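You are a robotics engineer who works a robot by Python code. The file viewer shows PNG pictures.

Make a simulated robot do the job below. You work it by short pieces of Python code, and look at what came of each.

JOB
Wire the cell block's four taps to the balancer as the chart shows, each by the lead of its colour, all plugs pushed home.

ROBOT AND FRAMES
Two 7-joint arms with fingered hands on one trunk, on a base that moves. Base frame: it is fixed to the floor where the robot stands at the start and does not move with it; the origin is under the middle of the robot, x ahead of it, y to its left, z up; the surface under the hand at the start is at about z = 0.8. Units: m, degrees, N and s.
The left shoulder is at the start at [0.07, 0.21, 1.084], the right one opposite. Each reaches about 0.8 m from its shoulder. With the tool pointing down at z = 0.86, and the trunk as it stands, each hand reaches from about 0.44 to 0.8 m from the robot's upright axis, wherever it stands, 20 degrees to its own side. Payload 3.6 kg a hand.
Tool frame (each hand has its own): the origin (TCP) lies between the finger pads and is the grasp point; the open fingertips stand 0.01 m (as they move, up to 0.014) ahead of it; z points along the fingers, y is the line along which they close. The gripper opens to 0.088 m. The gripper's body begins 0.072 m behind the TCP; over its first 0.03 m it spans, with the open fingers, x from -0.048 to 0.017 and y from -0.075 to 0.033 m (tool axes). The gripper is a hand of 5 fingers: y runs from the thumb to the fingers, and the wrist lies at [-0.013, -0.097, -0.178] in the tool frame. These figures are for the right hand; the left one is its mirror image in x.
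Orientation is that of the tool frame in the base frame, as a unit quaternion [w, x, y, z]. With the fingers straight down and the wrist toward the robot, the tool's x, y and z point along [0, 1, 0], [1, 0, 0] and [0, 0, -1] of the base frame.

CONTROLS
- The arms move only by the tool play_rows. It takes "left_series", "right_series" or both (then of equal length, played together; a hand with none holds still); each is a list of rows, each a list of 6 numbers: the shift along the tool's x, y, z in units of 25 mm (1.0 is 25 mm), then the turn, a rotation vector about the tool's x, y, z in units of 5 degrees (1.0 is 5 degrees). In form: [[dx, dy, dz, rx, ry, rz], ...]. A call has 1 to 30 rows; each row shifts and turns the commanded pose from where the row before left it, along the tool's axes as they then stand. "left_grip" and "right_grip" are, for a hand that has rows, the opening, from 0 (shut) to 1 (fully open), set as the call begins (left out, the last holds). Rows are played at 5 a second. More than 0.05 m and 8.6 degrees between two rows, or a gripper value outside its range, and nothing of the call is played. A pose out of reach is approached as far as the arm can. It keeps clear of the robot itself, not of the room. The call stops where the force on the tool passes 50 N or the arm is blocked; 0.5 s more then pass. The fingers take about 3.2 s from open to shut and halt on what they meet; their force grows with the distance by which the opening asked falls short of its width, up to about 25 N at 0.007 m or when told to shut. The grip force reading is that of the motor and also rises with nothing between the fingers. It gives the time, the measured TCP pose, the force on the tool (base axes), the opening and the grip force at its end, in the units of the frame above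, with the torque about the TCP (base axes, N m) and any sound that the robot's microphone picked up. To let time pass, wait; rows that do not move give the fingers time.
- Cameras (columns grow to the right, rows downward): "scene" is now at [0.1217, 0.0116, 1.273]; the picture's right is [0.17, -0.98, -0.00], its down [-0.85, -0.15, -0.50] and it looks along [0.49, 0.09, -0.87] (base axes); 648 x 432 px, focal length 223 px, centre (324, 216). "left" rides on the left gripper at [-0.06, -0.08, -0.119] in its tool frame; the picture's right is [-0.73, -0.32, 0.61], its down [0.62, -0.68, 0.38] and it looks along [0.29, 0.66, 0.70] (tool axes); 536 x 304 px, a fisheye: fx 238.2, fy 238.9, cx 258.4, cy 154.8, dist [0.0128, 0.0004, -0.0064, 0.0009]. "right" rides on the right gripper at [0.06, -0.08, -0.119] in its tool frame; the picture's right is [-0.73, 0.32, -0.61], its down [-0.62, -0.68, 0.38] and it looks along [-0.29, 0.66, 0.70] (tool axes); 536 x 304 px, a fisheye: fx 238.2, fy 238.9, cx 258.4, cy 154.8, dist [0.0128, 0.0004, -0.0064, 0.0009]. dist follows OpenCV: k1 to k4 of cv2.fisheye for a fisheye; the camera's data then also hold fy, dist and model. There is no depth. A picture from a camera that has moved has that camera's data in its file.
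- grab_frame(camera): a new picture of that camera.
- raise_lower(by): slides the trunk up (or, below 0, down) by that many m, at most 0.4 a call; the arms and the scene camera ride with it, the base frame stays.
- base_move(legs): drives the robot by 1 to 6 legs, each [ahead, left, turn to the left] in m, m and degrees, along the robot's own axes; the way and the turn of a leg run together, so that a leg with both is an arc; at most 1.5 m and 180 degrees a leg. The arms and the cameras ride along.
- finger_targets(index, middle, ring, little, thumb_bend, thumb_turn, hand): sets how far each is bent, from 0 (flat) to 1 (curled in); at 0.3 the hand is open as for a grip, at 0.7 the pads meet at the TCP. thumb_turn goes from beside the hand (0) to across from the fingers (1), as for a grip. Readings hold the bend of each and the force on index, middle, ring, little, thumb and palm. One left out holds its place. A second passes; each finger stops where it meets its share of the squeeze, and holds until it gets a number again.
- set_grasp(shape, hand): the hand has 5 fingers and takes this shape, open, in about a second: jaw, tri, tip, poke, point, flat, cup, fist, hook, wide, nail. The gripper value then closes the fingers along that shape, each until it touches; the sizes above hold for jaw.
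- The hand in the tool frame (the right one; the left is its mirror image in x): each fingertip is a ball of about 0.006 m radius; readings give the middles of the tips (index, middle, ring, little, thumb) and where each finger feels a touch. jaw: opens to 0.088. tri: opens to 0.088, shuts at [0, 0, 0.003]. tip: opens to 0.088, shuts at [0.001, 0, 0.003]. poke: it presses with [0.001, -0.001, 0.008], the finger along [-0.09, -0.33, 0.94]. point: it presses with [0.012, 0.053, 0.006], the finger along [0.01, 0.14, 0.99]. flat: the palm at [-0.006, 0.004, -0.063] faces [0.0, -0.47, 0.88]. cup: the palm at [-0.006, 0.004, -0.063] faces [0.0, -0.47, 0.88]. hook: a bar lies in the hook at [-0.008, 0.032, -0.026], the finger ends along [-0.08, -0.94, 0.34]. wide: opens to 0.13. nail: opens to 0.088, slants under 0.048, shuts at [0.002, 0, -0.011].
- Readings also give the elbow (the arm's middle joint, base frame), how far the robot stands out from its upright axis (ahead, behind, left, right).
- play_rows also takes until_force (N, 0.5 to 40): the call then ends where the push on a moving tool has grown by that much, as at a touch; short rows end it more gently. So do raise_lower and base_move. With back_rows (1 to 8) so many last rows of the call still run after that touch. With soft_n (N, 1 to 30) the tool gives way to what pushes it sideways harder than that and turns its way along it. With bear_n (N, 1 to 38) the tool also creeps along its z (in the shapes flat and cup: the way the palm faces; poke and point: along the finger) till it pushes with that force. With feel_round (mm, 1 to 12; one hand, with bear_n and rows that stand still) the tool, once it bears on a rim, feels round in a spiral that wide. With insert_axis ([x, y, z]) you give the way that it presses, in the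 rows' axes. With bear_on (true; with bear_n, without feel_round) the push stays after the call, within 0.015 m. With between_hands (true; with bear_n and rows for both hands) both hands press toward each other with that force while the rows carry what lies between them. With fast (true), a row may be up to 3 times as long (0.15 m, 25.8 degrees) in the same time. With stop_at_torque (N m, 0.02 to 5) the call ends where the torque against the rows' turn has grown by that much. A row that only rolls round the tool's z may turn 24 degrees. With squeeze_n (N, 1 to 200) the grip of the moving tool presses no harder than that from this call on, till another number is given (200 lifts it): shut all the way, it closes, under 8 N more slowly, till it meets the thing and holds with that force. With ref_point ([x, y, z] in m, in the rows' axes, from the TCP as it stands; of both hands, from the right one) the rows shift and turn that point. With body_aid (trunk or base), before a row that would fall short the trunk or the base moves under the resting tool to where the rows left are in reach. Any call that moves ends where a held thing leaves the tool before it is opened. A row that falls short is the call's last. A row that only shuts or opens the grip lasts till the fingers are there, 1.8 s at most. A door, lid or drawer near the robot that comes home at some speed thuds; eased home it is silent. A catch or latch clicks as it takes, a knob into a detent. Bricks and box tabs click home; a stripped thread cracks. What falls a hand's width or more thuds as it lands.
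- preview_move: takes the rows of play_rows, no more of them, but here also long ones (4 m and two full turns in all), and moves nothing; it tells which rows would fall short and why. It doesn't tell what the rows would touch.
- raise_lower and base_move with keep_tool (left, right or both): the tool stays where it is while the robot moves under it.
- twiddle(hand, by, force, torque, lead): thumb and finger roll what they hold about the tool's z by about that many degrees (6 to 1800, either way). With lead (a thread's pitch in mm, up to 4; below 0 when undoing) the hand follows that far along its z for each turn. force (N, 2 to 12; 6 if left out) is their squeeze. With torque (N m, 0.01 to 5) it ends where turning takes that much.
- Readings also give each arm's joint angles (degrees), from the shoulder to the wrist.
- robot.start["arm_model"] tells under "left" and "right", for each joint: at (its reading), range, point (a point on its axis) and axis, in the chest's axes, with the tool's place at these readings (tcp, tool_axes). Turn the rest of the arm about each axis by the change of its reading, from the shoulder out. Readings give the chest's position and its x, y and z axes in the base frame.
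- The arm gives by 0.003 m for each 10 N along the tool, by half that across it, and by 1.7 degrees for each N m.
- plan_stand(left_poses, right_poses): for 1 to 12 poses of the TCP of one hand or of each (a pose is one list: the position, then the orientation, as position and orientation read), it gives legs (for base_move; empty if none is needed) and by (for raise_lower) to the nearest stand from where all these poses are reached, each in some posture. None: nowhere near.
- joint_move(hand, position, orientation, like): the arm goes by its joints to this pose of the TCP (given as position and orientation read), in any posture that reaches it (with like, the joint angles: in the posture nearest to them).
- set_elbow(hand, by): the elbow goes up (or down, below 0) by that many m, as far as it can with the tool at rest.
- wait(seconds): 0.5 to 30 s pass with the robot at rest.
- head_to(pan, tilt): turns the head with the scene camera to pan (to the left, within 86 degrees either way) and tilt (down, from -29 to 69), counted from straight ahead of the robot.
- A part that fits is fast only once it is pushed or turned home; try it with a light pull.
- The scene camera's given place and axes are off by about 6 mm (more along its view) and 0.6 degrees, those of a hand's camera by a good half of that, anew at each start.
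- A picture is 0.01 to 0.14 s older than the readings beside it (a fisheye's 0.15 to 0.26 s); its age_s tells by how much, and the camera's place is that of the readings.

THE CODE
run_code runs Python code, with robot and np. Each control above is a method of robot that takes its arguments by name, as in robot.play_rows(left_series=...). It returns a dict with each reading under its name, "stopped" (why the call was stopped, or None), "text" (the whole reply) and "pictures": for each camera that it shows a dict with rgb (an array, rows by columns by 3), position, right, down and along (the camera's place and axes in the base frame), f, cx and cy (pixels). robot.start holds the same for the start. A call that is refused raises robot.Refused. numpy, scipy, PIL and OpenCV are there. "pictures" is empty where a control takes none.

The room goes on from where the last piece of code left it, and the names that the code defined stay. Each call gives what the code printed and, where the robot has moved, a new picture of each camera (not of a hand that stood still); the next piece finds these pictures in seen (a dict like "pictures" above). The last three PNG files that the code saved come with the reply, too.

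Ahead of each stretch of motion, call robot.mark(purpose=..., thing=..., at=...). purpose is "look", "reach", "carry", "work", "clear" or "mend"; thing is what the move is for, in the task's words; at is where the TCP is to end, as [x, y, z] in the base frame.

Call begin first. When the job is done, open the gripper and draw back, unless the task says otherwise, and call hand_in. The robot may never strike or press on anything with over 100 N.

Request:
begin()

```text
The code runs in /workdir/runs/start0.
time_s: 0.0
left_position: [0.5599, 0.1725, 1.1]
left_orientation: [-0.001, 0.707, 0.707, -0.001]
left_contact_force: [0.2, 0.2, 0.3]
left_moment: [-0.02, -0.04, 0.02]
left_opening: 0.0879
left_grip_force: 0.0
left_shape: jaw
left_bend: [0.3, 0.3, 0.3, 0.3, 0.3, 0.97]
left_finger forces: [0.0, 0.0, 0.0, 0.0, 0.0, 0.0]
left_fingertips: [[-0.0051, 0.0493, 0.0016], [0.0099, 0.0499, 0.003], [0.0233, 0.0503, -0.001], [0.0359, 0.0484, -0.0165], [-0.0006, -0.0494, 0.0007]]
left_joint angles: [120.6, 44.0, -95.3, 97.9, 83.9, -80.9, 54.7]
left_elbow: [0.2767, 0.4012, 1.2045]
right_position: [0.4681, -0.3235, 1.1389]
right_orientation: [0.0, 0.707, 0.707, -0.001]
right_contact_force: [-0.6, 0.0, -0.2]
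right_moment: [0.02, -0.06, -0.01]
right_opening: 0.0876
right_grip_force: 0.1
right_shape: jaw
right_bend: [0.3, 0.3, 0.3, 0.3, 0.3, 0.97]
right_finger forces: [0.1, 0.1, 0.1, 0.1, 0.1, 0.0]
right_fingertips: [[0.0048, 0.0494, 0.0018], [-0.0091, 0.0503, 0.0033], [-0.023, 0.0499, 0.0002], [-0.0359, 0.0476, -0.0161], [-0.0001, -0.0504, 0.0014]]
right_joint angles: [-0.5, 128.6, 19.9, 107.8, 114.5, -60.3, 30.6]
right_elbow: [0.1002, -0.4441, 1.2839]
trunk travel left (down, up): [-0.62, 0.32]
robot x, y, heading: [-0.0023, -0.0023, 0.3]
stands out: [0.623, 0.267, 0.47, 0.522]
chest position: [0.0025, -0.0012, 1.0854]
chest axes: [[1.0, 0.0, -0.0023], [0.0, 1.0, 0.0004], [0.0023, -0.0004, 1.0]]
head pan, tilt: [10.0, 59.8]
at 0 s; pictures: scene, right, left
```

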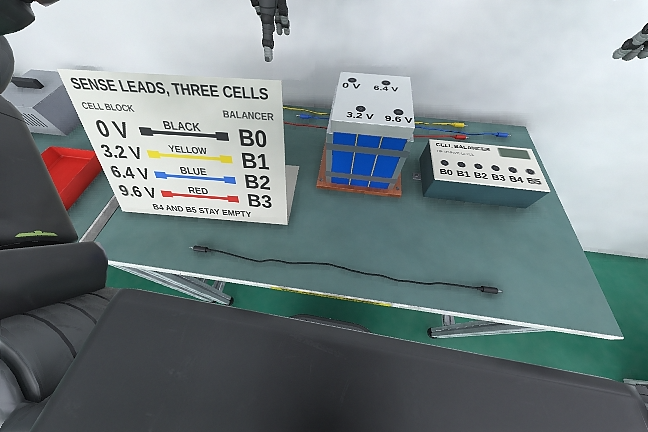

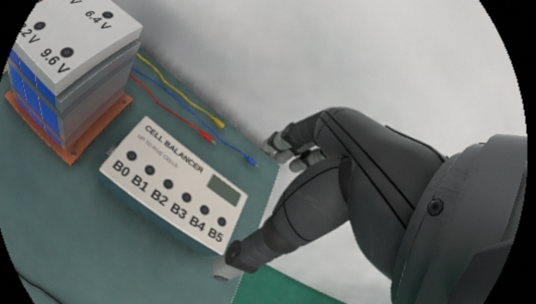

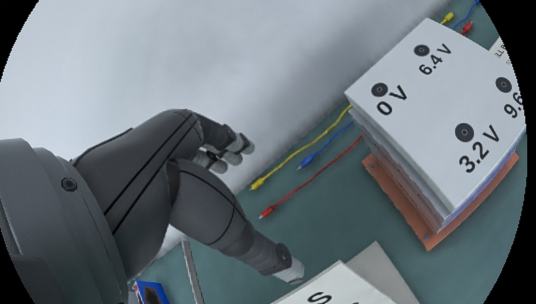

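```python
import cv2, json
from PIL import Image
S=robot.start
print({k:v for k,v in S.items() if k not in('pictures','text')})
for c,p in S['pictures'].items():
    print(c,{k:v for k,v in p.items() if k!='rgb'})
def save(p,name,scale=3,crop=None):
    im=p['rgb'] if isinstance(p,dict) else p
    im=np.asarray(im).astype(np.uint8)
    if crop: im=im[crop[1]:crop[3],crop[0]:crop[2]]
    im=cv2.resize(im,None,fx=scale,fy=scale,interpolation=cv2.INTER_CUBIC)
    Image.fromarray(im).save(name)
for c,p in S['pictures'].items(): save(p,c+'0.png',3)
```

```text
{'stopped': None, 'time_s': 0.0, 'left_position': [0.5599, 0.1725, 1.1], 'left_orientation': [-0.001, 0.707, 0.707, -0.001], 'left_contact_force': [0.2, 0.2, 0.3], 'left_moment': [-0.02, -0.04, 0.02], 'left_opening': 0.0879, 'left_grip_force': 0.0, 'left_shape': 'jaw', 'left_bend': [0.3, 0.3, 0.3, 0.3, 0.3, 0.97], 'left_finger forces': [0.0, 0.0, 0.0, 0.0, 0.0, 0.0], 'left_fingertips': [[-0.0051, 0.0493, 0.0016], [0.0099, 0.0499, 0.003], [0.0233, 0.0503, -0.001], [0.0359, 0.0484, -0.0165], [-0.0006, -0.0494, 0.0007]], 'left_joint angles': [120.6, 44.0, -95.3, 97.9, 83.9, -80.9, 54.7], 'left_elbow': [0.2767, 0.4012, 1.2045], 'right_position': [0.4681, -0.3235, 1.1389], 'right_orientation': [0.0, 0.707, 0.707, -0.001], 'right_contact_force': [-0.6, 0.0, -0.2], 'right_moment': [0.02, -0.06, -0.01], 'right_opening': 0.0876, 'right_grip_force': 0.1, 'right_shape': 'jaw', 'right_bend': [0.3, 0.3, 0.3, 0.3, 0.3, 0.97], 'right_finger forces': [0.1, 0.1, 0.1, 0.1, 0.1, 0.0], 'right_fingertips': [[0.0048, 0.0494, 0.0018], [-0.0091, 0.0503, 0.0033], [-0.023, 0.0499, 0.0002], [-0.0359, 0.0476, -0.0161], [-0.0001, -0.0504, 0.0014]], 'right_joint angles': [-0.5, 128.6, 19.9, 107.8, 114.5, -60.3, 30.6], 'right_elbow': [0.1002, -0.4441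, 1.2839], 'trunk travel left (down, up)': [-0.62, 0.32], 'robot x, y, heading': [-0.0023, -0.0023, 0.3], 'stands out': [0.623, 0.267, 0.47, 0.522], 'chest position': [0.0025, -0.0012, 1.0854], 'chest axes': [[1.0, 0.0, -0.0023], [0.0, 1.0, 0.0004], [0.0023, -0.0004, 1.0]], 'head pan, tilt': [10.0, 59.8], 'arm_model': {'left': {'at': [120.55, 44.0, -95.34, 97.94, 83.92, -80.9, 54.65], 'range': [[-66.0, 170.0], [-23.0, 147.0], [-147.0, 147.0], [2.0, 144.0], [-164.0, 164.0], [-81.0, 81.0], [-172.0, 172.0]], 'point': [[0.0675, 0.1428, 0.0002], [0.0675, 0.2107, 0.0002], [0.1244, 0.2747, 0.034], [0.2759, 0.403, 0.1207], [0.3477, 0.3451, 0.1529], [0.4568, 0.1857, 0.1964], [0.49, 0.1856, 0.1526]], 'axis': [[0.0, -1.0, 0.0004], [-0.5103, 0.0003, 0.86], [-0.6187, -0.6948, -0.3668], [0.4525, 0.0666, -0.8893], [-0.5507, 0.8052, -0.2199], [-0.6496, -0.5789, -0.4929], [-0.6047, 0.0003, 0.7965]], 'slides': [False, False, False, False, False, False, False], 'tcp': [0.5543, 0.173, 0.0189], 'tool_axes': [[-0.0001, 1.0, -0.0005], [1.0, 0.0001, 0.0036], [0.0036, -0.0005, -1.0]]}, 'right': {'at': [-0.49, 128.59, 19.92, 107.85, 114.47, -60.27, 30.6], 'range': [[-66.0, 170.0], [-23.0, 147.0], [-147.0, 147.0], [2.0, 144.0], [-164.0, 164.0], [-81.0, 81.0], [-172.0, 172.0]], 'point': [[0.0675, -0.1419, 0.0004], [0.0675, -0.2099, 0.0004], [0.0678, -0.2818, 0.0578], [0.0961, -0.4434, 0.1994], [0.188, -0.422, 0.2243], [0.3653, -0.3345, 0.2355], [0.3985, -0.3345, 0.1917]], 'axis': [[0.0, -1.0, 0.0004], [-1.0, 0.0, 0.0061], [0.0038, -0.7814, 0.624], [-0.3362, 0.5867, 0.7367], [0.8953, 0.4419, 0.0567], [0.4053, -0.8607, 0.3081], [0.6046, -0.0005, -0.7965]], 'slides': [False, False, False, False, False, False, False], 'tcp': [0.4628, -0.322, 0.058], 'tool_axes': [[0.0002, 1.0, -0.0004], [1.0, -0.0002,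 0.0035], [0.0035, -0.0004, -1.0]]}}}
scene {'position': array([0.1217, 0.0116, 1.273 ]), 'right': array([ 1.738e-01, -9.848e-01, -8.000e-04]), 'down': array([-0.8524, -0.15  , -0.5009]), 'along': array([ 0.4931,  0.0877, -0.8655]), 'f': 223.0, 'cx': 324.0, 'cy': 216.0, 'age_s': 0.024}
right {'position': array([ 0.3883, -0.2638,  1.2598]), 'right': array([ 0.3229, -0.7253,  0.6079]), 'down': array([-0.6813, -0.6241, -0.3826]), 'along': array([ 0.657 , -0.2906, -0.6956]), 'f': 238.2, 'cx': 258.4, 'cy': 154.8, 'fy': 238.9, 'dist': array([ 0.0128,  0.0004, -0.0064,  0.0009]), 'model': 'fisheye', 'age_s': 0.216}
left {'position': array([0.4793, 0.1115, 1.2188]), 'right': array([-0.3244, -0.7251, -0.6075]), 'down': array([-0.6808,  0.6247, -0.3822]), 'along': array([ 0.6566,  0.2897, -0.6963]), 'f': 238.2, 'cx': 258.4, 'cy': 154.8, 'fy': 238.9, 'dist': array([ 0.0128,  0.0004, -0.0064,  0.0009]), 'model': 'fisheye', 'age_s': 0.219}
at 0 s; pictures: scene0.png, right0.png, left0.png
```

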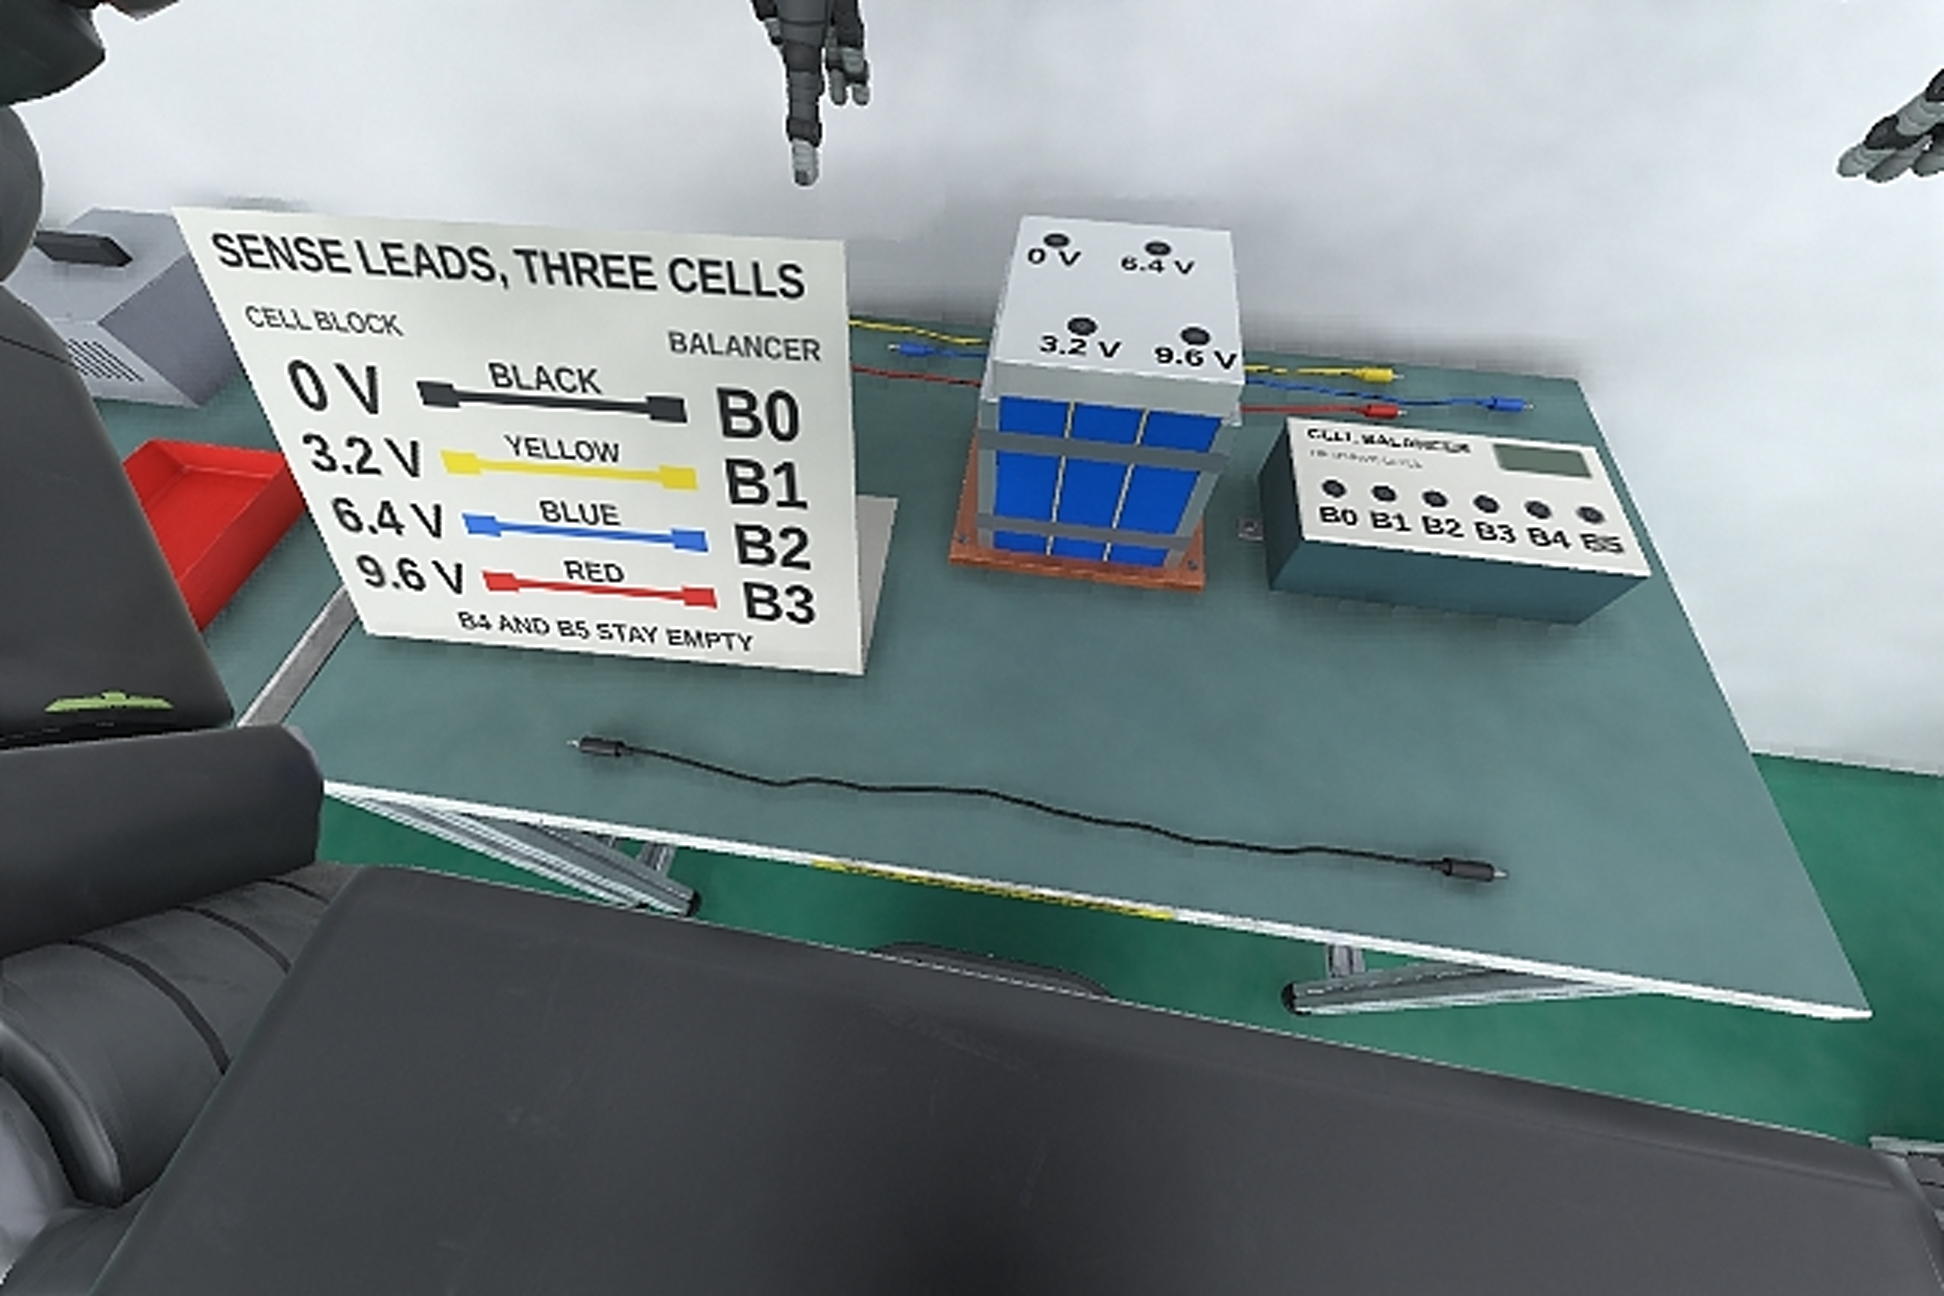

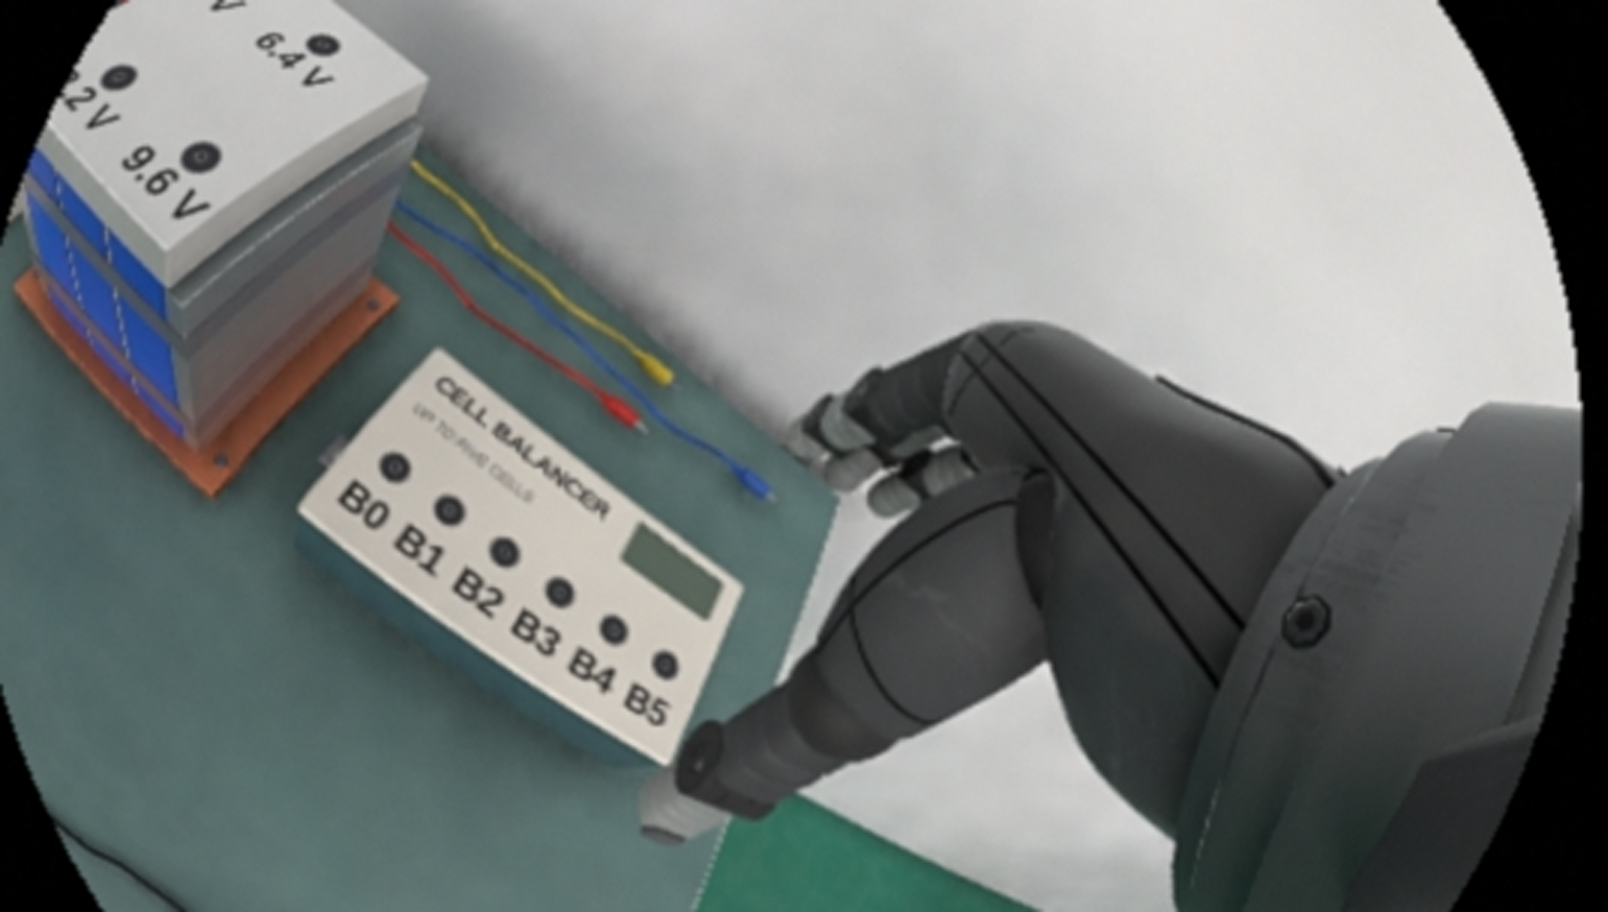

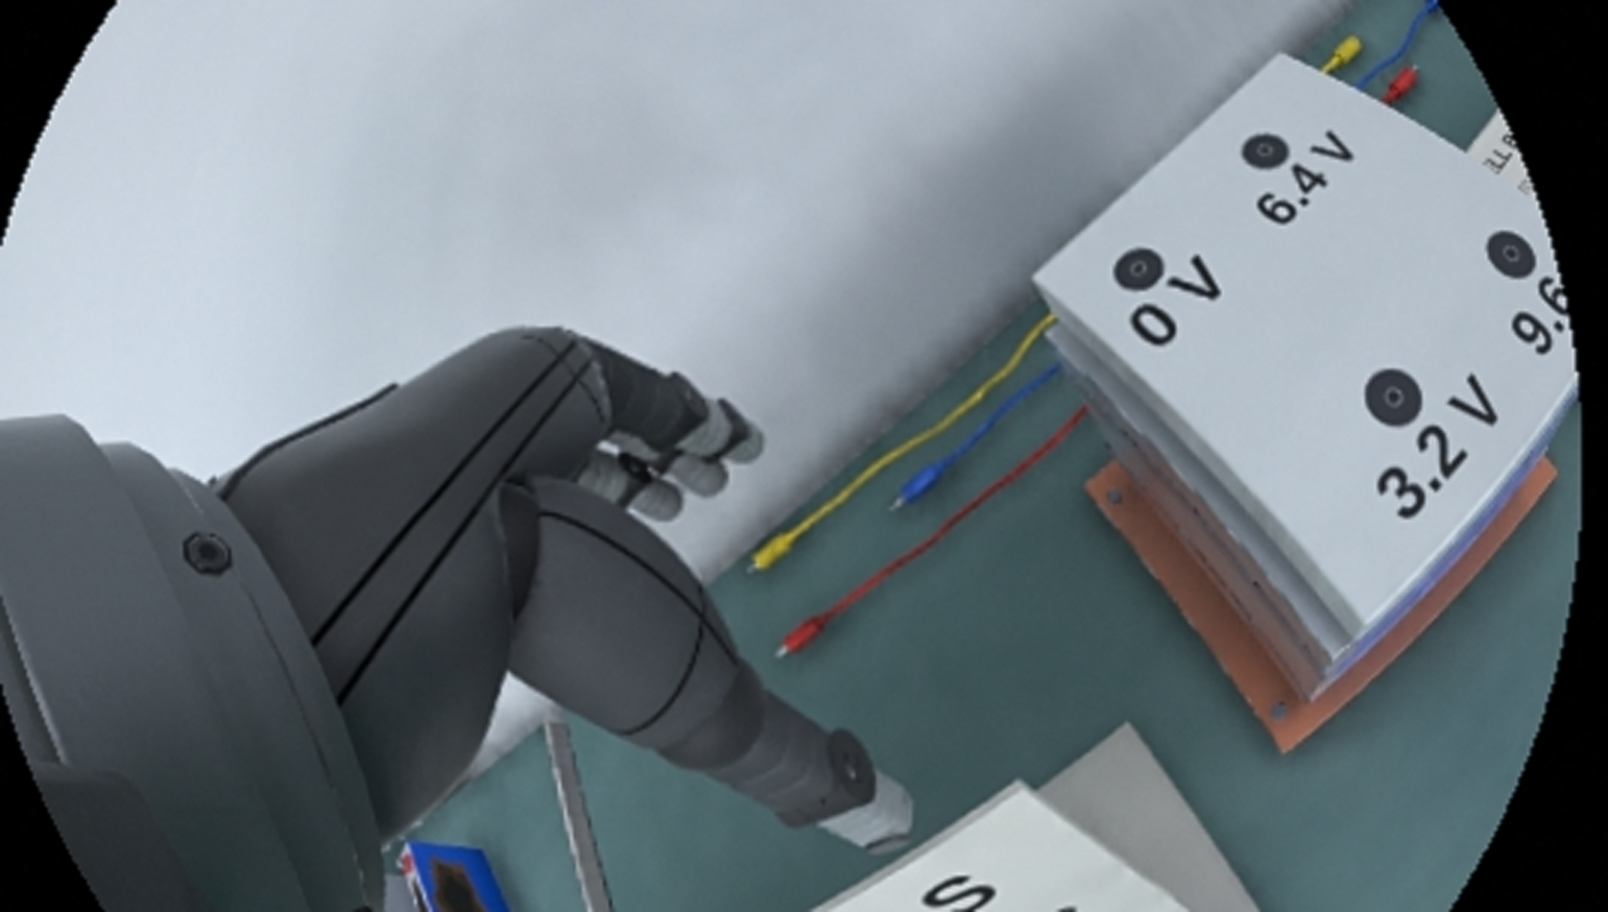

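```python
from scipy.spatial.transform import Rotation as Rot
np.set_printoptions(precision=4,suppress=True,linewidth=160)
def camR(p):
    return np.stack([p['right'],p['down'],p['along']],1)
def ray(p,u,v):
    if p.get('model')=='fisheye':
        K=np.array([[p['f'],0,p['cx']],[0,p['fy'],p['cy']],[0,0,1]])
        x=(u-p['cx'])/p['f']; y=(v-p['cy'])/p['fy']; td=np.hypot(x,y); k=p['dist']; t=td
        for i in range(20):
            t=td/(1+k[0]*t**2+k[1]*t**4+k[2]*t**6+k[3]*t**8)
        d=np.array([x/td*np.sin(t),y/td*np.sin(t),np.cos(t)])
    else:
        d=np.array([(u-p['cx'])/p['f'],(v-p['cy'])/p['f'],1.]); d/=np.linalg.norm(d)
    d=camR(p)@d
    return np.array(p['position'],float),d/np.linalg.norm(d)
def proj(p,X):
    d=np.linalg.solve(camR(p),np.array(X,float)-p['position'])
    if p.get('model')=='fisheye':
        r=np.hypot(d[0],d[1]); t=np.arctan2(r,d[2]); k=p['dist']
        td=t*(1+k[0]*t**2+k[1]*t**4+k[2]*t**6+k[3]*t**8)
        return np.array([p['cx']+p['f']*td*d[0]/r,p['cy']+p['fy']*td*d[1]/r])
    return np.array([p['cx']+p['f']*d[0]/d[2],p['cy']+p['f']*d[1]/d[2]])
def up(u,v,s=3,crop=(0,0)): return ((u+.5)/s-.5+crop[0],(v+.5)/s-.5+crop[1])
def tri(rays):
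    A=np.zeros((3,3));b=np.zeros(3)
    for o,d in rays:
        M=np.eye(3)-np.outer(d,d);A+=M;b+=M@o
    X=np.linalg.solve(A,b)
    return X,[round(float(np.linalg.norm(np.cross(X-o,d)))*1000,1) for o,d in rays]
def onz(p,u,v,z):
    o,d=ray(p,u,v); return o+d*(z-o[2])/d[2]
P0=S['pictures']
obs={'0V':dict(scene=(1056,241),left=(1138,269)),
'6.4':dict(scene=(1158,248),right=(323,45),left=(1265,151)),
'3.2':dict(scene=(1082,326),right=(119,77),left=(1392,397)),
'9.6':dict(scene=(1195,336),right=(201,157),left=(1511,254)),
'B0':dict(scene=(1333,488),right=(395,467)),'B1':dict(scene=(1384,493),right=(449,510)),'B2':dict(scene=(1435,498),right=(505,552)),
'B3':dict(scene=(1486,503),right=(560,592)),'B4':dict(scene=(1538,509),right=(613,630)),'B5':dict(scene=(1591,515),right=(665,665)),
'yelR':dict(scene=(1377,374),right=(657,369),left=(1347,50)),'redR':dict(scene=(1383,411),right=(620,408),left=(1404,82)),'bluR':dict(scene=(1509,405),right=(753,484)),
'bluL':dict(scene=(912,348),left=(918,484)),
'blk_nl':dict(scene=(993,360),left=(1363,622)),'blk_fl':dict(scene=(1023,216),left=(1033,275)),'blk_fr':dict(scene=(1231,231),left=(1282,54),right=(428,77)),'blk_nr':dict(scene=(1244,381),right=(168,250)),
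'base_nl':dict(scene=(949,560),left=(1285,751)),'base_nr':dict(scene=(1204,587),right=(213,496)),
'bal_nl':dict(scene=(1303,538),right=(299,510)),'bal_nr':dict(scene=(1648,575),right=(668,765)),'bal_fl':dict(scene=(1288,419),right=(439,348)),'bal_fr':dict(scene=(1592,446),right=(744,588)),
'tab_fr':dict(scene=(1577,380),right=(838,497)),'chart_tr':dict(scene=(844,240),left=(1020,781)),'chartbase_fr':dict(scene=(897,498),left=(1128,723))}
for k,o in obs.items():
    print(k,*tri([ray(P0[c],*up(*uv)) for c,uv in o.items()]))
for k,c,uv in [('yelL','left',(770,553)),('redL','left',(803,636)),('blkL','scene',(600,746)),('blkR','scene',(1471,870)),('blkLtip','scene',(568,742)),('blkRtip','scene',(1507,875)),('tabNR','scene',(1870,1014)),('tabNL','scene',(330,783)),('tabFR','scene',(1577,380)),('tabF','scene',(900,318)),('chartNL','scene',(368,632)),('chartNR','scene',(861,673))]:
    print(k,onz(P0[c],*up(*uv),0.805))
```

```text
0V [0.6441 0.0377 0.9924] [3.3, 3.3]
6.4 [ 0.642  -0.0364  1.0001] [6.1, 5.6, 2.6]
3.2 [0.5396 0.0115 1.0001] [5.4, 5.6, 1.8]
9.6 [ 0.5412 -0.0638  1.0003] [5.3, 5.1, 2.8]
B0 [ 0.5642 -0.2137  0.8581] [1.7, 1.7]
B1 [ 0.5654 -0.255   0.858 ] [1.3, 1.3]
B2 [ 0.5678 -0.2969  0.8567] [0.7, 0.7]
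B3 [ 0.5698 -0.3385  0.8556] [0.0, 0.0]
B4 [ 0.5709 -0.38    0.8548] [0.3, 0.3]
B5 [ 0.5725 -0.4223  0.8538] [0.6, 0.6]
yelR [ 0.8071 -0.3132  0.8027] [6.9, 5.2, 4.1]
redR [ 0.7452 -0.3085  0.8053] [6.3, 5.6, 3.5]
bluR [ 0.7991 -0.4507  0.7838] [1.9, 1.9]
bluL [0.7799 0.1972 0.7839] [1.6, 1.6]
blk_nl [0.4955 0.0637 0.9934] [1.0, 1.0]
blk_fl [0.6801 0.0677 0.989 ] [3.0, 3.0]
blk_fr [ 0.6745 -0.09    1.0002] [6.4, 2.7, 6.1]
blk_nr [ 0.5041 -0.0925  0.995 ] [3.0, 3.0]
base_nl [0.4818 0.0964 0.7941] [1.0, 1.0]
base_nr [ 0.4913 -0.1259  0.7966] [2.2, 2.2]
bal_nl [ 0.5063 -0.1865  0.8563] [1.2, 1.2]
bal_nr [ 0.5173 -0.4535  0.8508] [2.5, 2.5]
bal_fl [ 0.649  -0.1828  0.8551] [3.3, 3.3]
bal_fr [ 0.6644 -0.4537  0.8468] [2.0, 2.0]
tab_fr [ 0.8706 -0.5459  0.7726] [1.3, 1.3]
chart_tr [0.5094 0.1585 1.0521] [0.9, 0.9]
chartbase_fr [0.5498 0.1616 0.7892] [0.1, 0.1]
yelL [0.8022 0.3205 0.805 ]
redL [0.7234 0.3222 0.805 ]
blkL [0.2578 0.3186 0.805 ]
blkR [ 0.2764 -0.3037  0.805 ]
blkLtip [0.2566 0.3436 0.805 ]
blkRtip [ 0.2771 -0.327   0.805 ]
tabNR [ 0.2289 -0.5281  0.805 ]
tabNL [0.197  0.4986 0.805 ]
tabFR [ 0.8206 -0.5101  0.805 ]
tabF [0.8006 0.2157 0.805 ]
chartNL [0.3181 0.551  0.805 ]
chartNR [0.3513 0.1426 0.805 ]
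at 0 s; pictures: none, as the robot has not moved
```

```python
def grab(c,n=1):
    ps=[robot.grab_frame(camera=c)['pictures'][c] for i in range(n)]
    p=dict(ps[-1]); p['rgb']=np.mean([np.asarray(q['rgb'],float) for q in ps],0).round().astype(np.uint8); return p
A0={c:grab(c,4) for c in ('scene','left','right')}
save(A0['scene'],'a.png',16,(465,275,515,305))
save(A0['left'],'b.png',12,(235,145,330,230))
save(A0['left'],'c.png',10,(360,30,525,160))
```

```text
at 0 s; pictures: a.png, b.png, c.png
```

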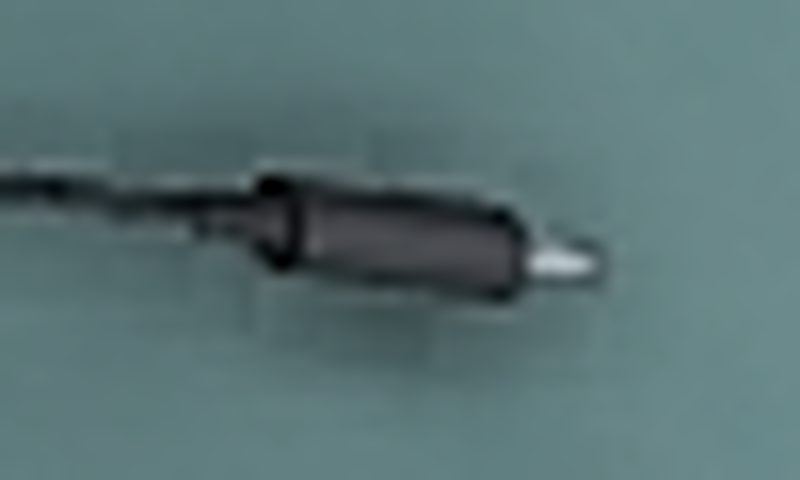

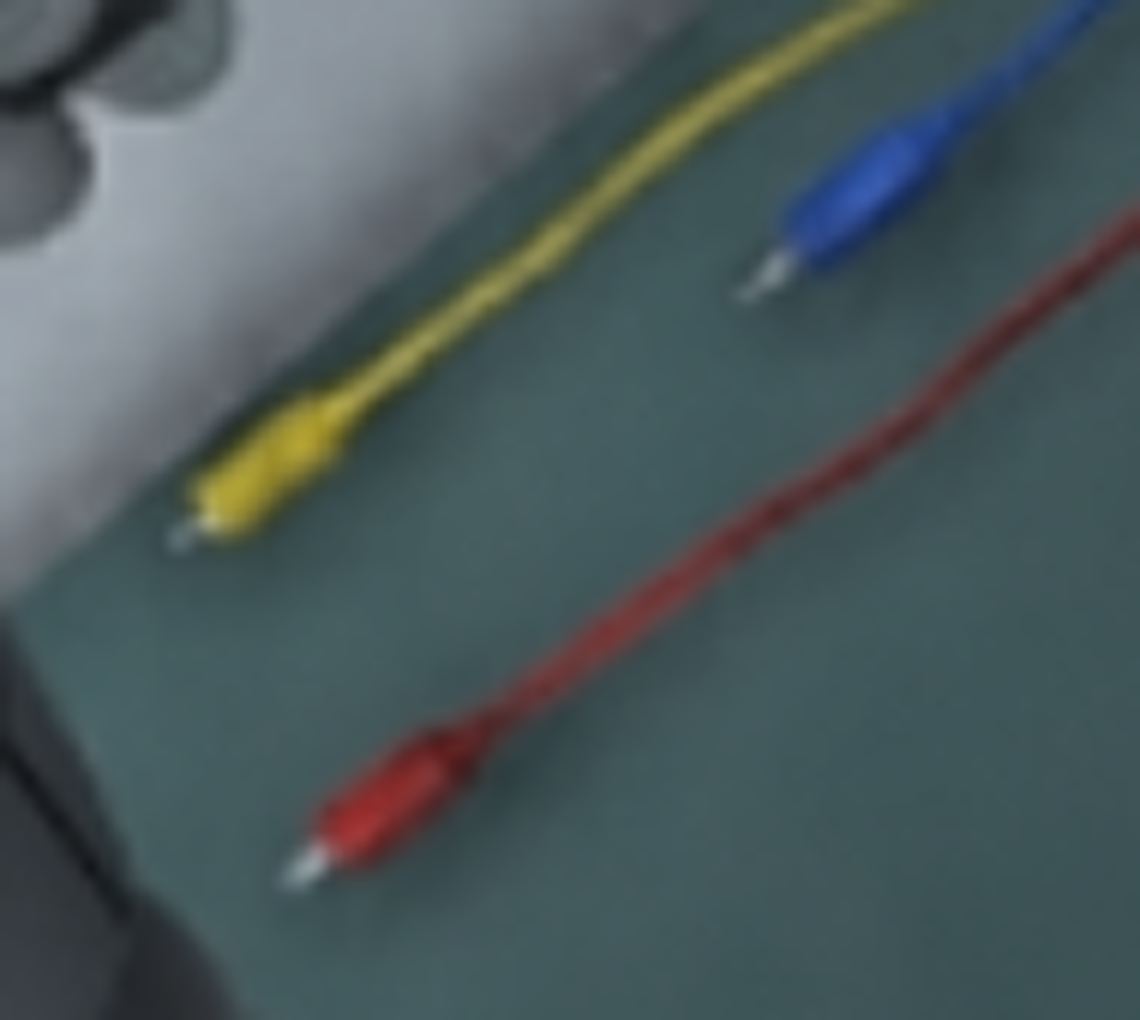

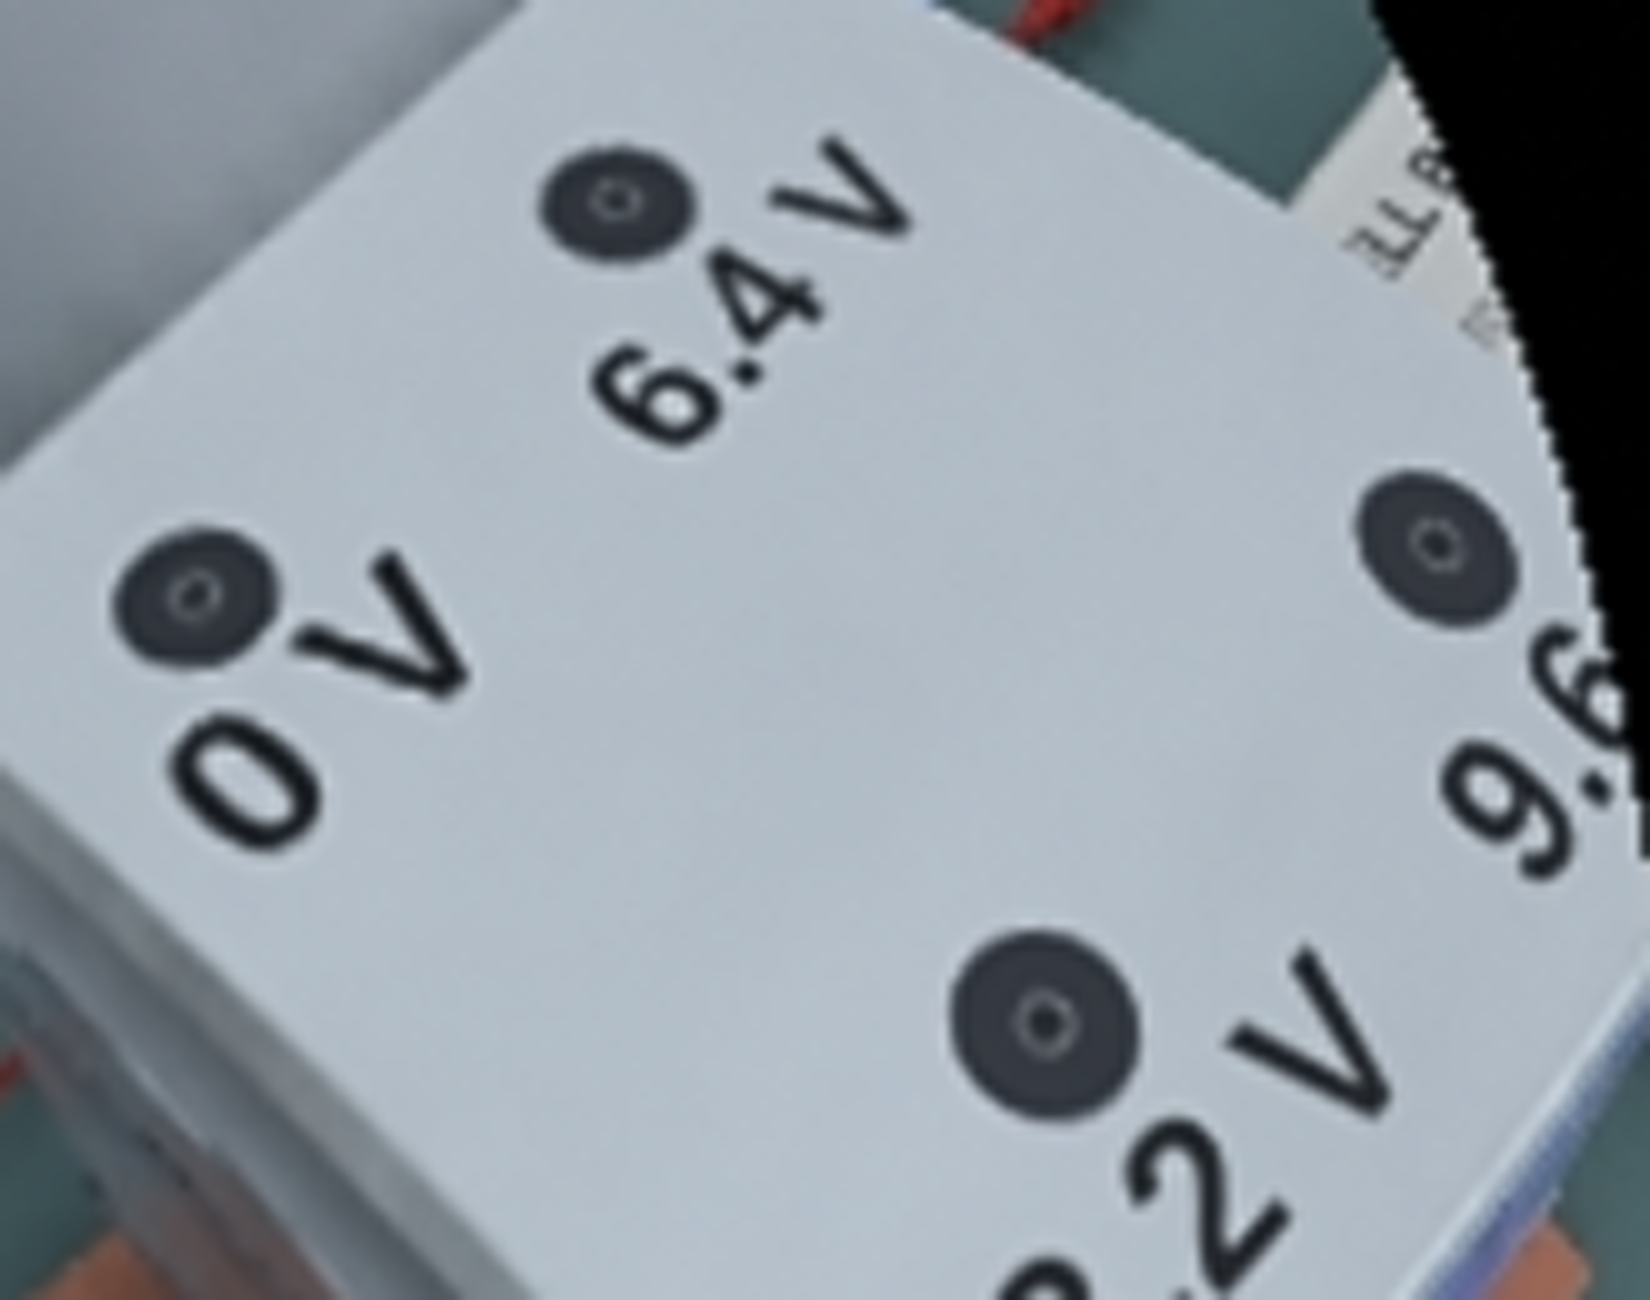

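```python
robot.mark(purpose="look",thing="the cell block, the balancer and the leads",at=S['right_position'])
r=robot.head_to(pan=-10,tilt=30)
print(r['text'])
H1=grab('scene',4)
save(H1,'a.png',3)
```

```text
time_s: 1.4
left_position: [0.5602, 0.1725, 1.0997]
left_orientation: [-0.001, 0.707, 0.707, -0.001]
left_contact_force: [-0.7, 0.3, 0.2]
left_moment: [-0.03, 0.0, -0.01]
left_opening: 0.0879
left_grip_force: 0.1
left_shape: jaw
left_bend: [0.3, 0.3, 0.3, 0.3, 0.3, 0.97]
left_finger forces: [0.0, 0.0, 0.1, 0.1, 0.1, 0.0]
left_fingertips: [[-0.0051, 0.0493, 0.0016], [0.0099, 0.0499, 0.003], [0.0233, 0.0503, -0.001], [0.0359, 0.0484, -0.0165], [-0.0006, -0.0494, 0.0007]]
left_joint angles: [120.5, 43.9, -95.3, 97.8, 83.9, -80.9, 54.6]
left_elbow: [0.2794, 0.4003, 1.2055]
right_position: [0.4682, -0.3232, 1.1392]
right_orientation: [0.0, 0.707, 0.707, -0.001]
right_contact_force: [0.4, -0.2, 0.2]
right_moment: [-0.03, 0.0, 0.01]
right_opening: 0.0876
right_grip_force: 0.0
right_shape: jaw
right_bend: [0.3, 0.3, 0.3, 0.3, 0.3, 0.97]
right_finger forces: [0.0, 0.1, 0.0, 0.1, 0.0, 0.0]
right_fingertips: [[0.0048, 0.0494, 0.0018], [-0.0091, 0.0503, 0.0033], [-0.023, 0.0499, 0.0002], [-0.0359, 0.0476, -0.0161], [-0.0001, -0.0504, 0.0014]]
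right_joint angles: [-0.6, 128.7, 20.0, 107.8, 114.6, -60.3, 30.6]
right_elbow: [0.1002, -0.4441, 1.2839]
trunk travel left (down, up): [-0.62, 0.32]
robot x, y, heading: [-0.0023, -0.0023, 0.3]
stands out: [0.624, 0.267, 0.47, 0.522]
chest position: [0.0025, -0.0012, 1.0854]
chest axes: [[1.0, 0.0, -0.0023], [0.0, 1.0, 0.0004], [0.0023, -0.0004, 1.0]]
head pan, tilt: [-10.0, 30.0]
at 1 s; pictures: scene, a.png
```

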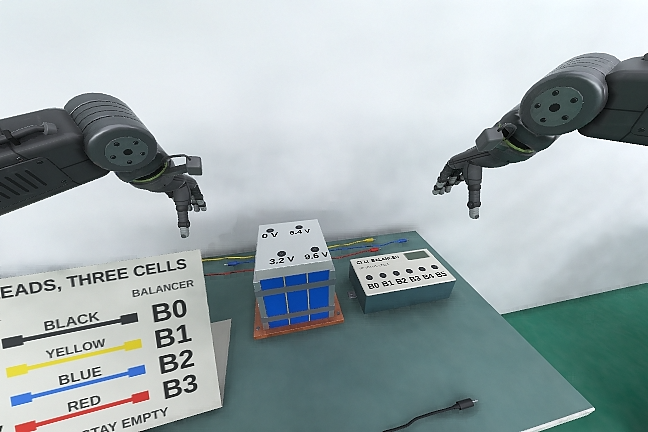

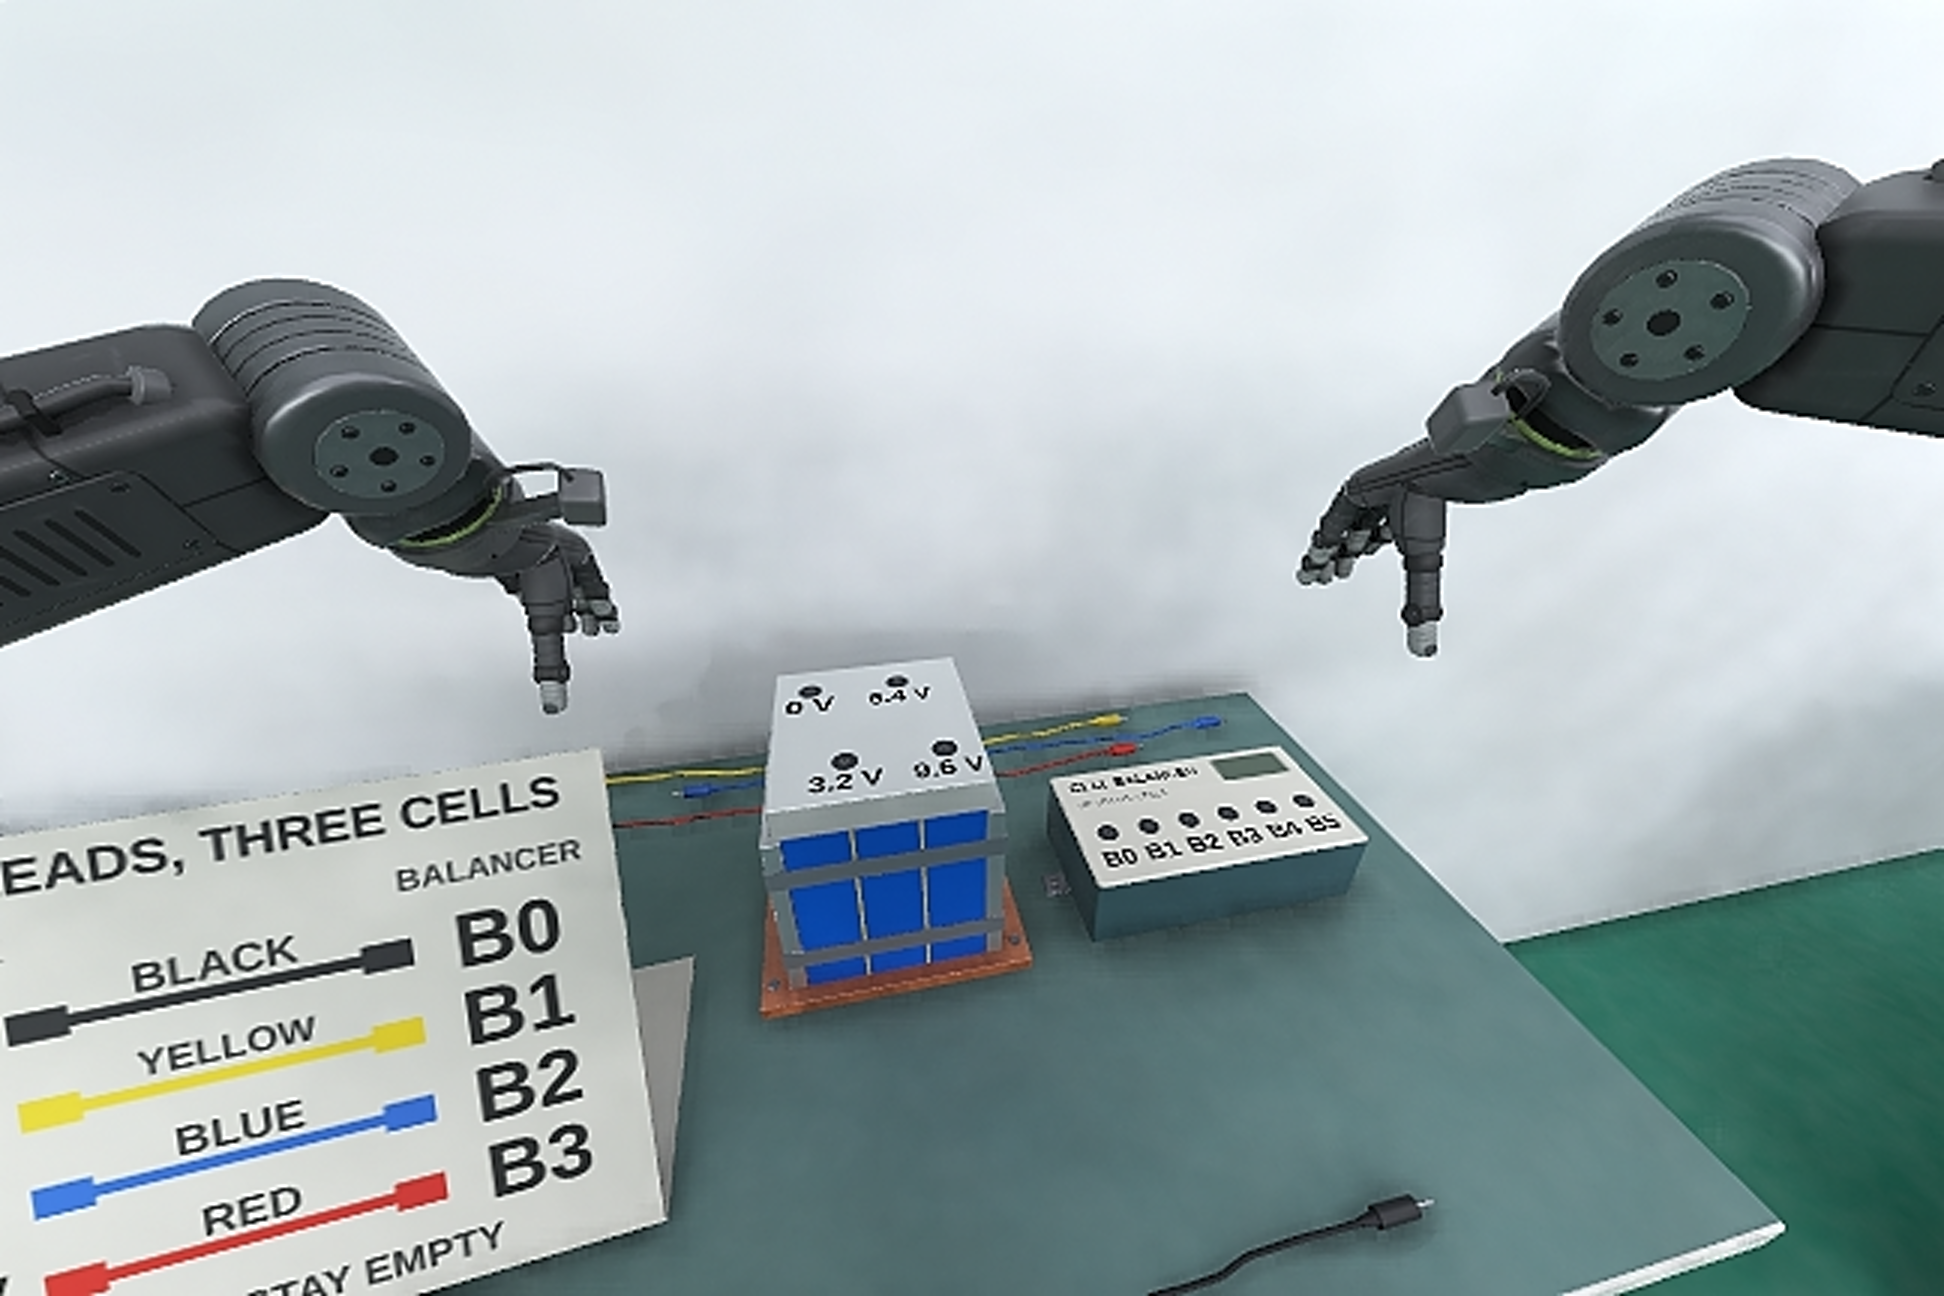

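```python
print({k:v for k,v in H1.items() if k!='rgb'})
for uv in [(1505,942),(1940,850)]: print('wall',onz(H1,*up(*uv),0))
for k,uv,z in [('tabFR',(1247,693),.8),('tabNR',(1783,1222),.8),('blkR',(1395,1213),.806),('yelR',(1105,720),.806),('bluR',(1207,722),.806),('redR',(1122,750),.806),('bluL',(697,791),.806),('B0',(1107,832),.86),('B5',(1303,801),.86),('0V',(811,692),1.0),('9.6',(945,748),1.0),('balbot',(1095,939),.8)]: print(k,onz(H1,*up(*uv),z))
AM=S['arm_model']
def rotm(a,t):
    a=np.array(a,float);a/=np.linalg.norm(a);K=np.array([[0,-a[2],a[1]],[a[2],0,-a[0]],[-a[1],a[0],0]]);return np.eye(3)+np.sin(t)*K+(1-np.cos(t))*K@K
def fk(h,q,full=False):
    m=AM[h];R=np.eye(3);t=np.zeros(3);pts=[];axs=[]
    for i in range(7):
        p=np.array(m['point'][i]);a=np.array(m['axis'][i])
        pts.append(R@p+t);axs.append(R@a)
        Ri=rotm(a,np.radians(q[i]-m['at'][i]))
        t=R@(p-Ri@p)+t;R=R@Ri
    P=R@np.array(m['tcp'])+t;T=R@np.array(m['tool_axes']).T
    return (P,T,np.array(pts),np.array(axs)) if full else (P,T)
for h in('left','right'):
    P,T,pts,axs=fk(h,[0,0,0,0,0,0,0],True);print(h,P,T,pts,axs,sep='\n')
save(H1,'a.png',8,(420,40,648,230));save(H1,'b.png',8,(40,80,230,250))
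import os;print(os.cpu_count())
```

```text
{'position': array([ 0.1471, -0.0172,  1.3169]), 'right': array([-0.1742, -0.9847,  0.    ]), 'down': array([-0.4943,  0.0874, -0.8649]), 'along': array([ 0.8517, -0.1507, -0.5019]), 'f': 223.0, 'cx': 324.0, 'cy': 216.0, 'age_s': 0.034}
wall [ 0.8898 -1.3562  0.    ]
wall [ 0.9275 -2.6929  0.    ]
tabFR [ 0.8389 -0.5244  0.8   ]
tabNR [ 0.2375 -0.5447  0.8   ]
blkR [ 0.282  -0.3069  0.806 ]
yelR [ 0.8053 -0.3061  0.806 ]
bluR [ 0.7784 -0.4333  0.806 ]
redR [ 0.7435 -0.3054  0.806 ]
bluL [0.7573 0.1871 0.806 ]
B0 [ 0.5688 -0.2177  0.86  ]
B5 [ 0.5746 -0.4206  0.86  ]
0V [0.6372 0.0359 1.    ]
9.6 [ 0.5425 -0.0658  1.    ]
balbot [ 0.5041 -0.1896  0.8   ]
left
[ 0.0396  0.1978 -0.7982]
[[-0.0001  0.7999 -0.6001]
 [ 1.     -0.0002 -0.0004]
 [-0.0004 -0.6001 -0.7999]]
[[ 0.0675  0.1428  0.0002]
 [ 0.0675  0.2107  0.0002]
 [ 0.0678  0.2107 -0.0919]
 [ 0.0974  0.2106 -0.3065]
 [ 0.0684  0.2106 -0.3998]
 [ 0.0688  0.2105 -0.5978]
 [ 0.069   0.2104 -0.6528]]
[[ 0.     -1.      0.0004]
 [ 1.     -0.      0.0023]
 [-0.0023  0.0004  1.    ]
 [-0.     -1.      0.0004]
 [-0.0022  0.0004  1.    ]
 [ 0.0001 -1.      0.0004]
 [-0.0021  0.0004  1.    ]]
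right
[ 0.0398 -0.1976 -0.7979]
[[ 0.      0.8001 -0.5999]
 [ 1.     -0.0003 -0.0003]
 [-0.0004 -0.5999 -0.8001]]
[[ 0.0675 -0.1419  0.0004]
 [ 0.0675 -0.2099  0.0004]
 [ 0.0677 -0.2099 -0.0916]
 [ 0.0974 -0.21   -0.3063]
 [ 0.0685 -0.21   -0.3995]
 [ 0.0689 -0.2101 -0.5975]
 [ 0.0691 -0.2101 -0.6525]]
[[ 0.     -1.      0.0004]
 [-1.     -0.     -0.0025]
 [ 0.0024 -0.0004 -1.    ]
 [ 0.     -1.      0.0004]
 [ 0.0024 -0.0004 -1.    ]
 [-0.     -1.      0.0004]
 [ 0.0024 -0.0005 -1.    ]]
2
at 1 s; pictures: a.png, b.png
```

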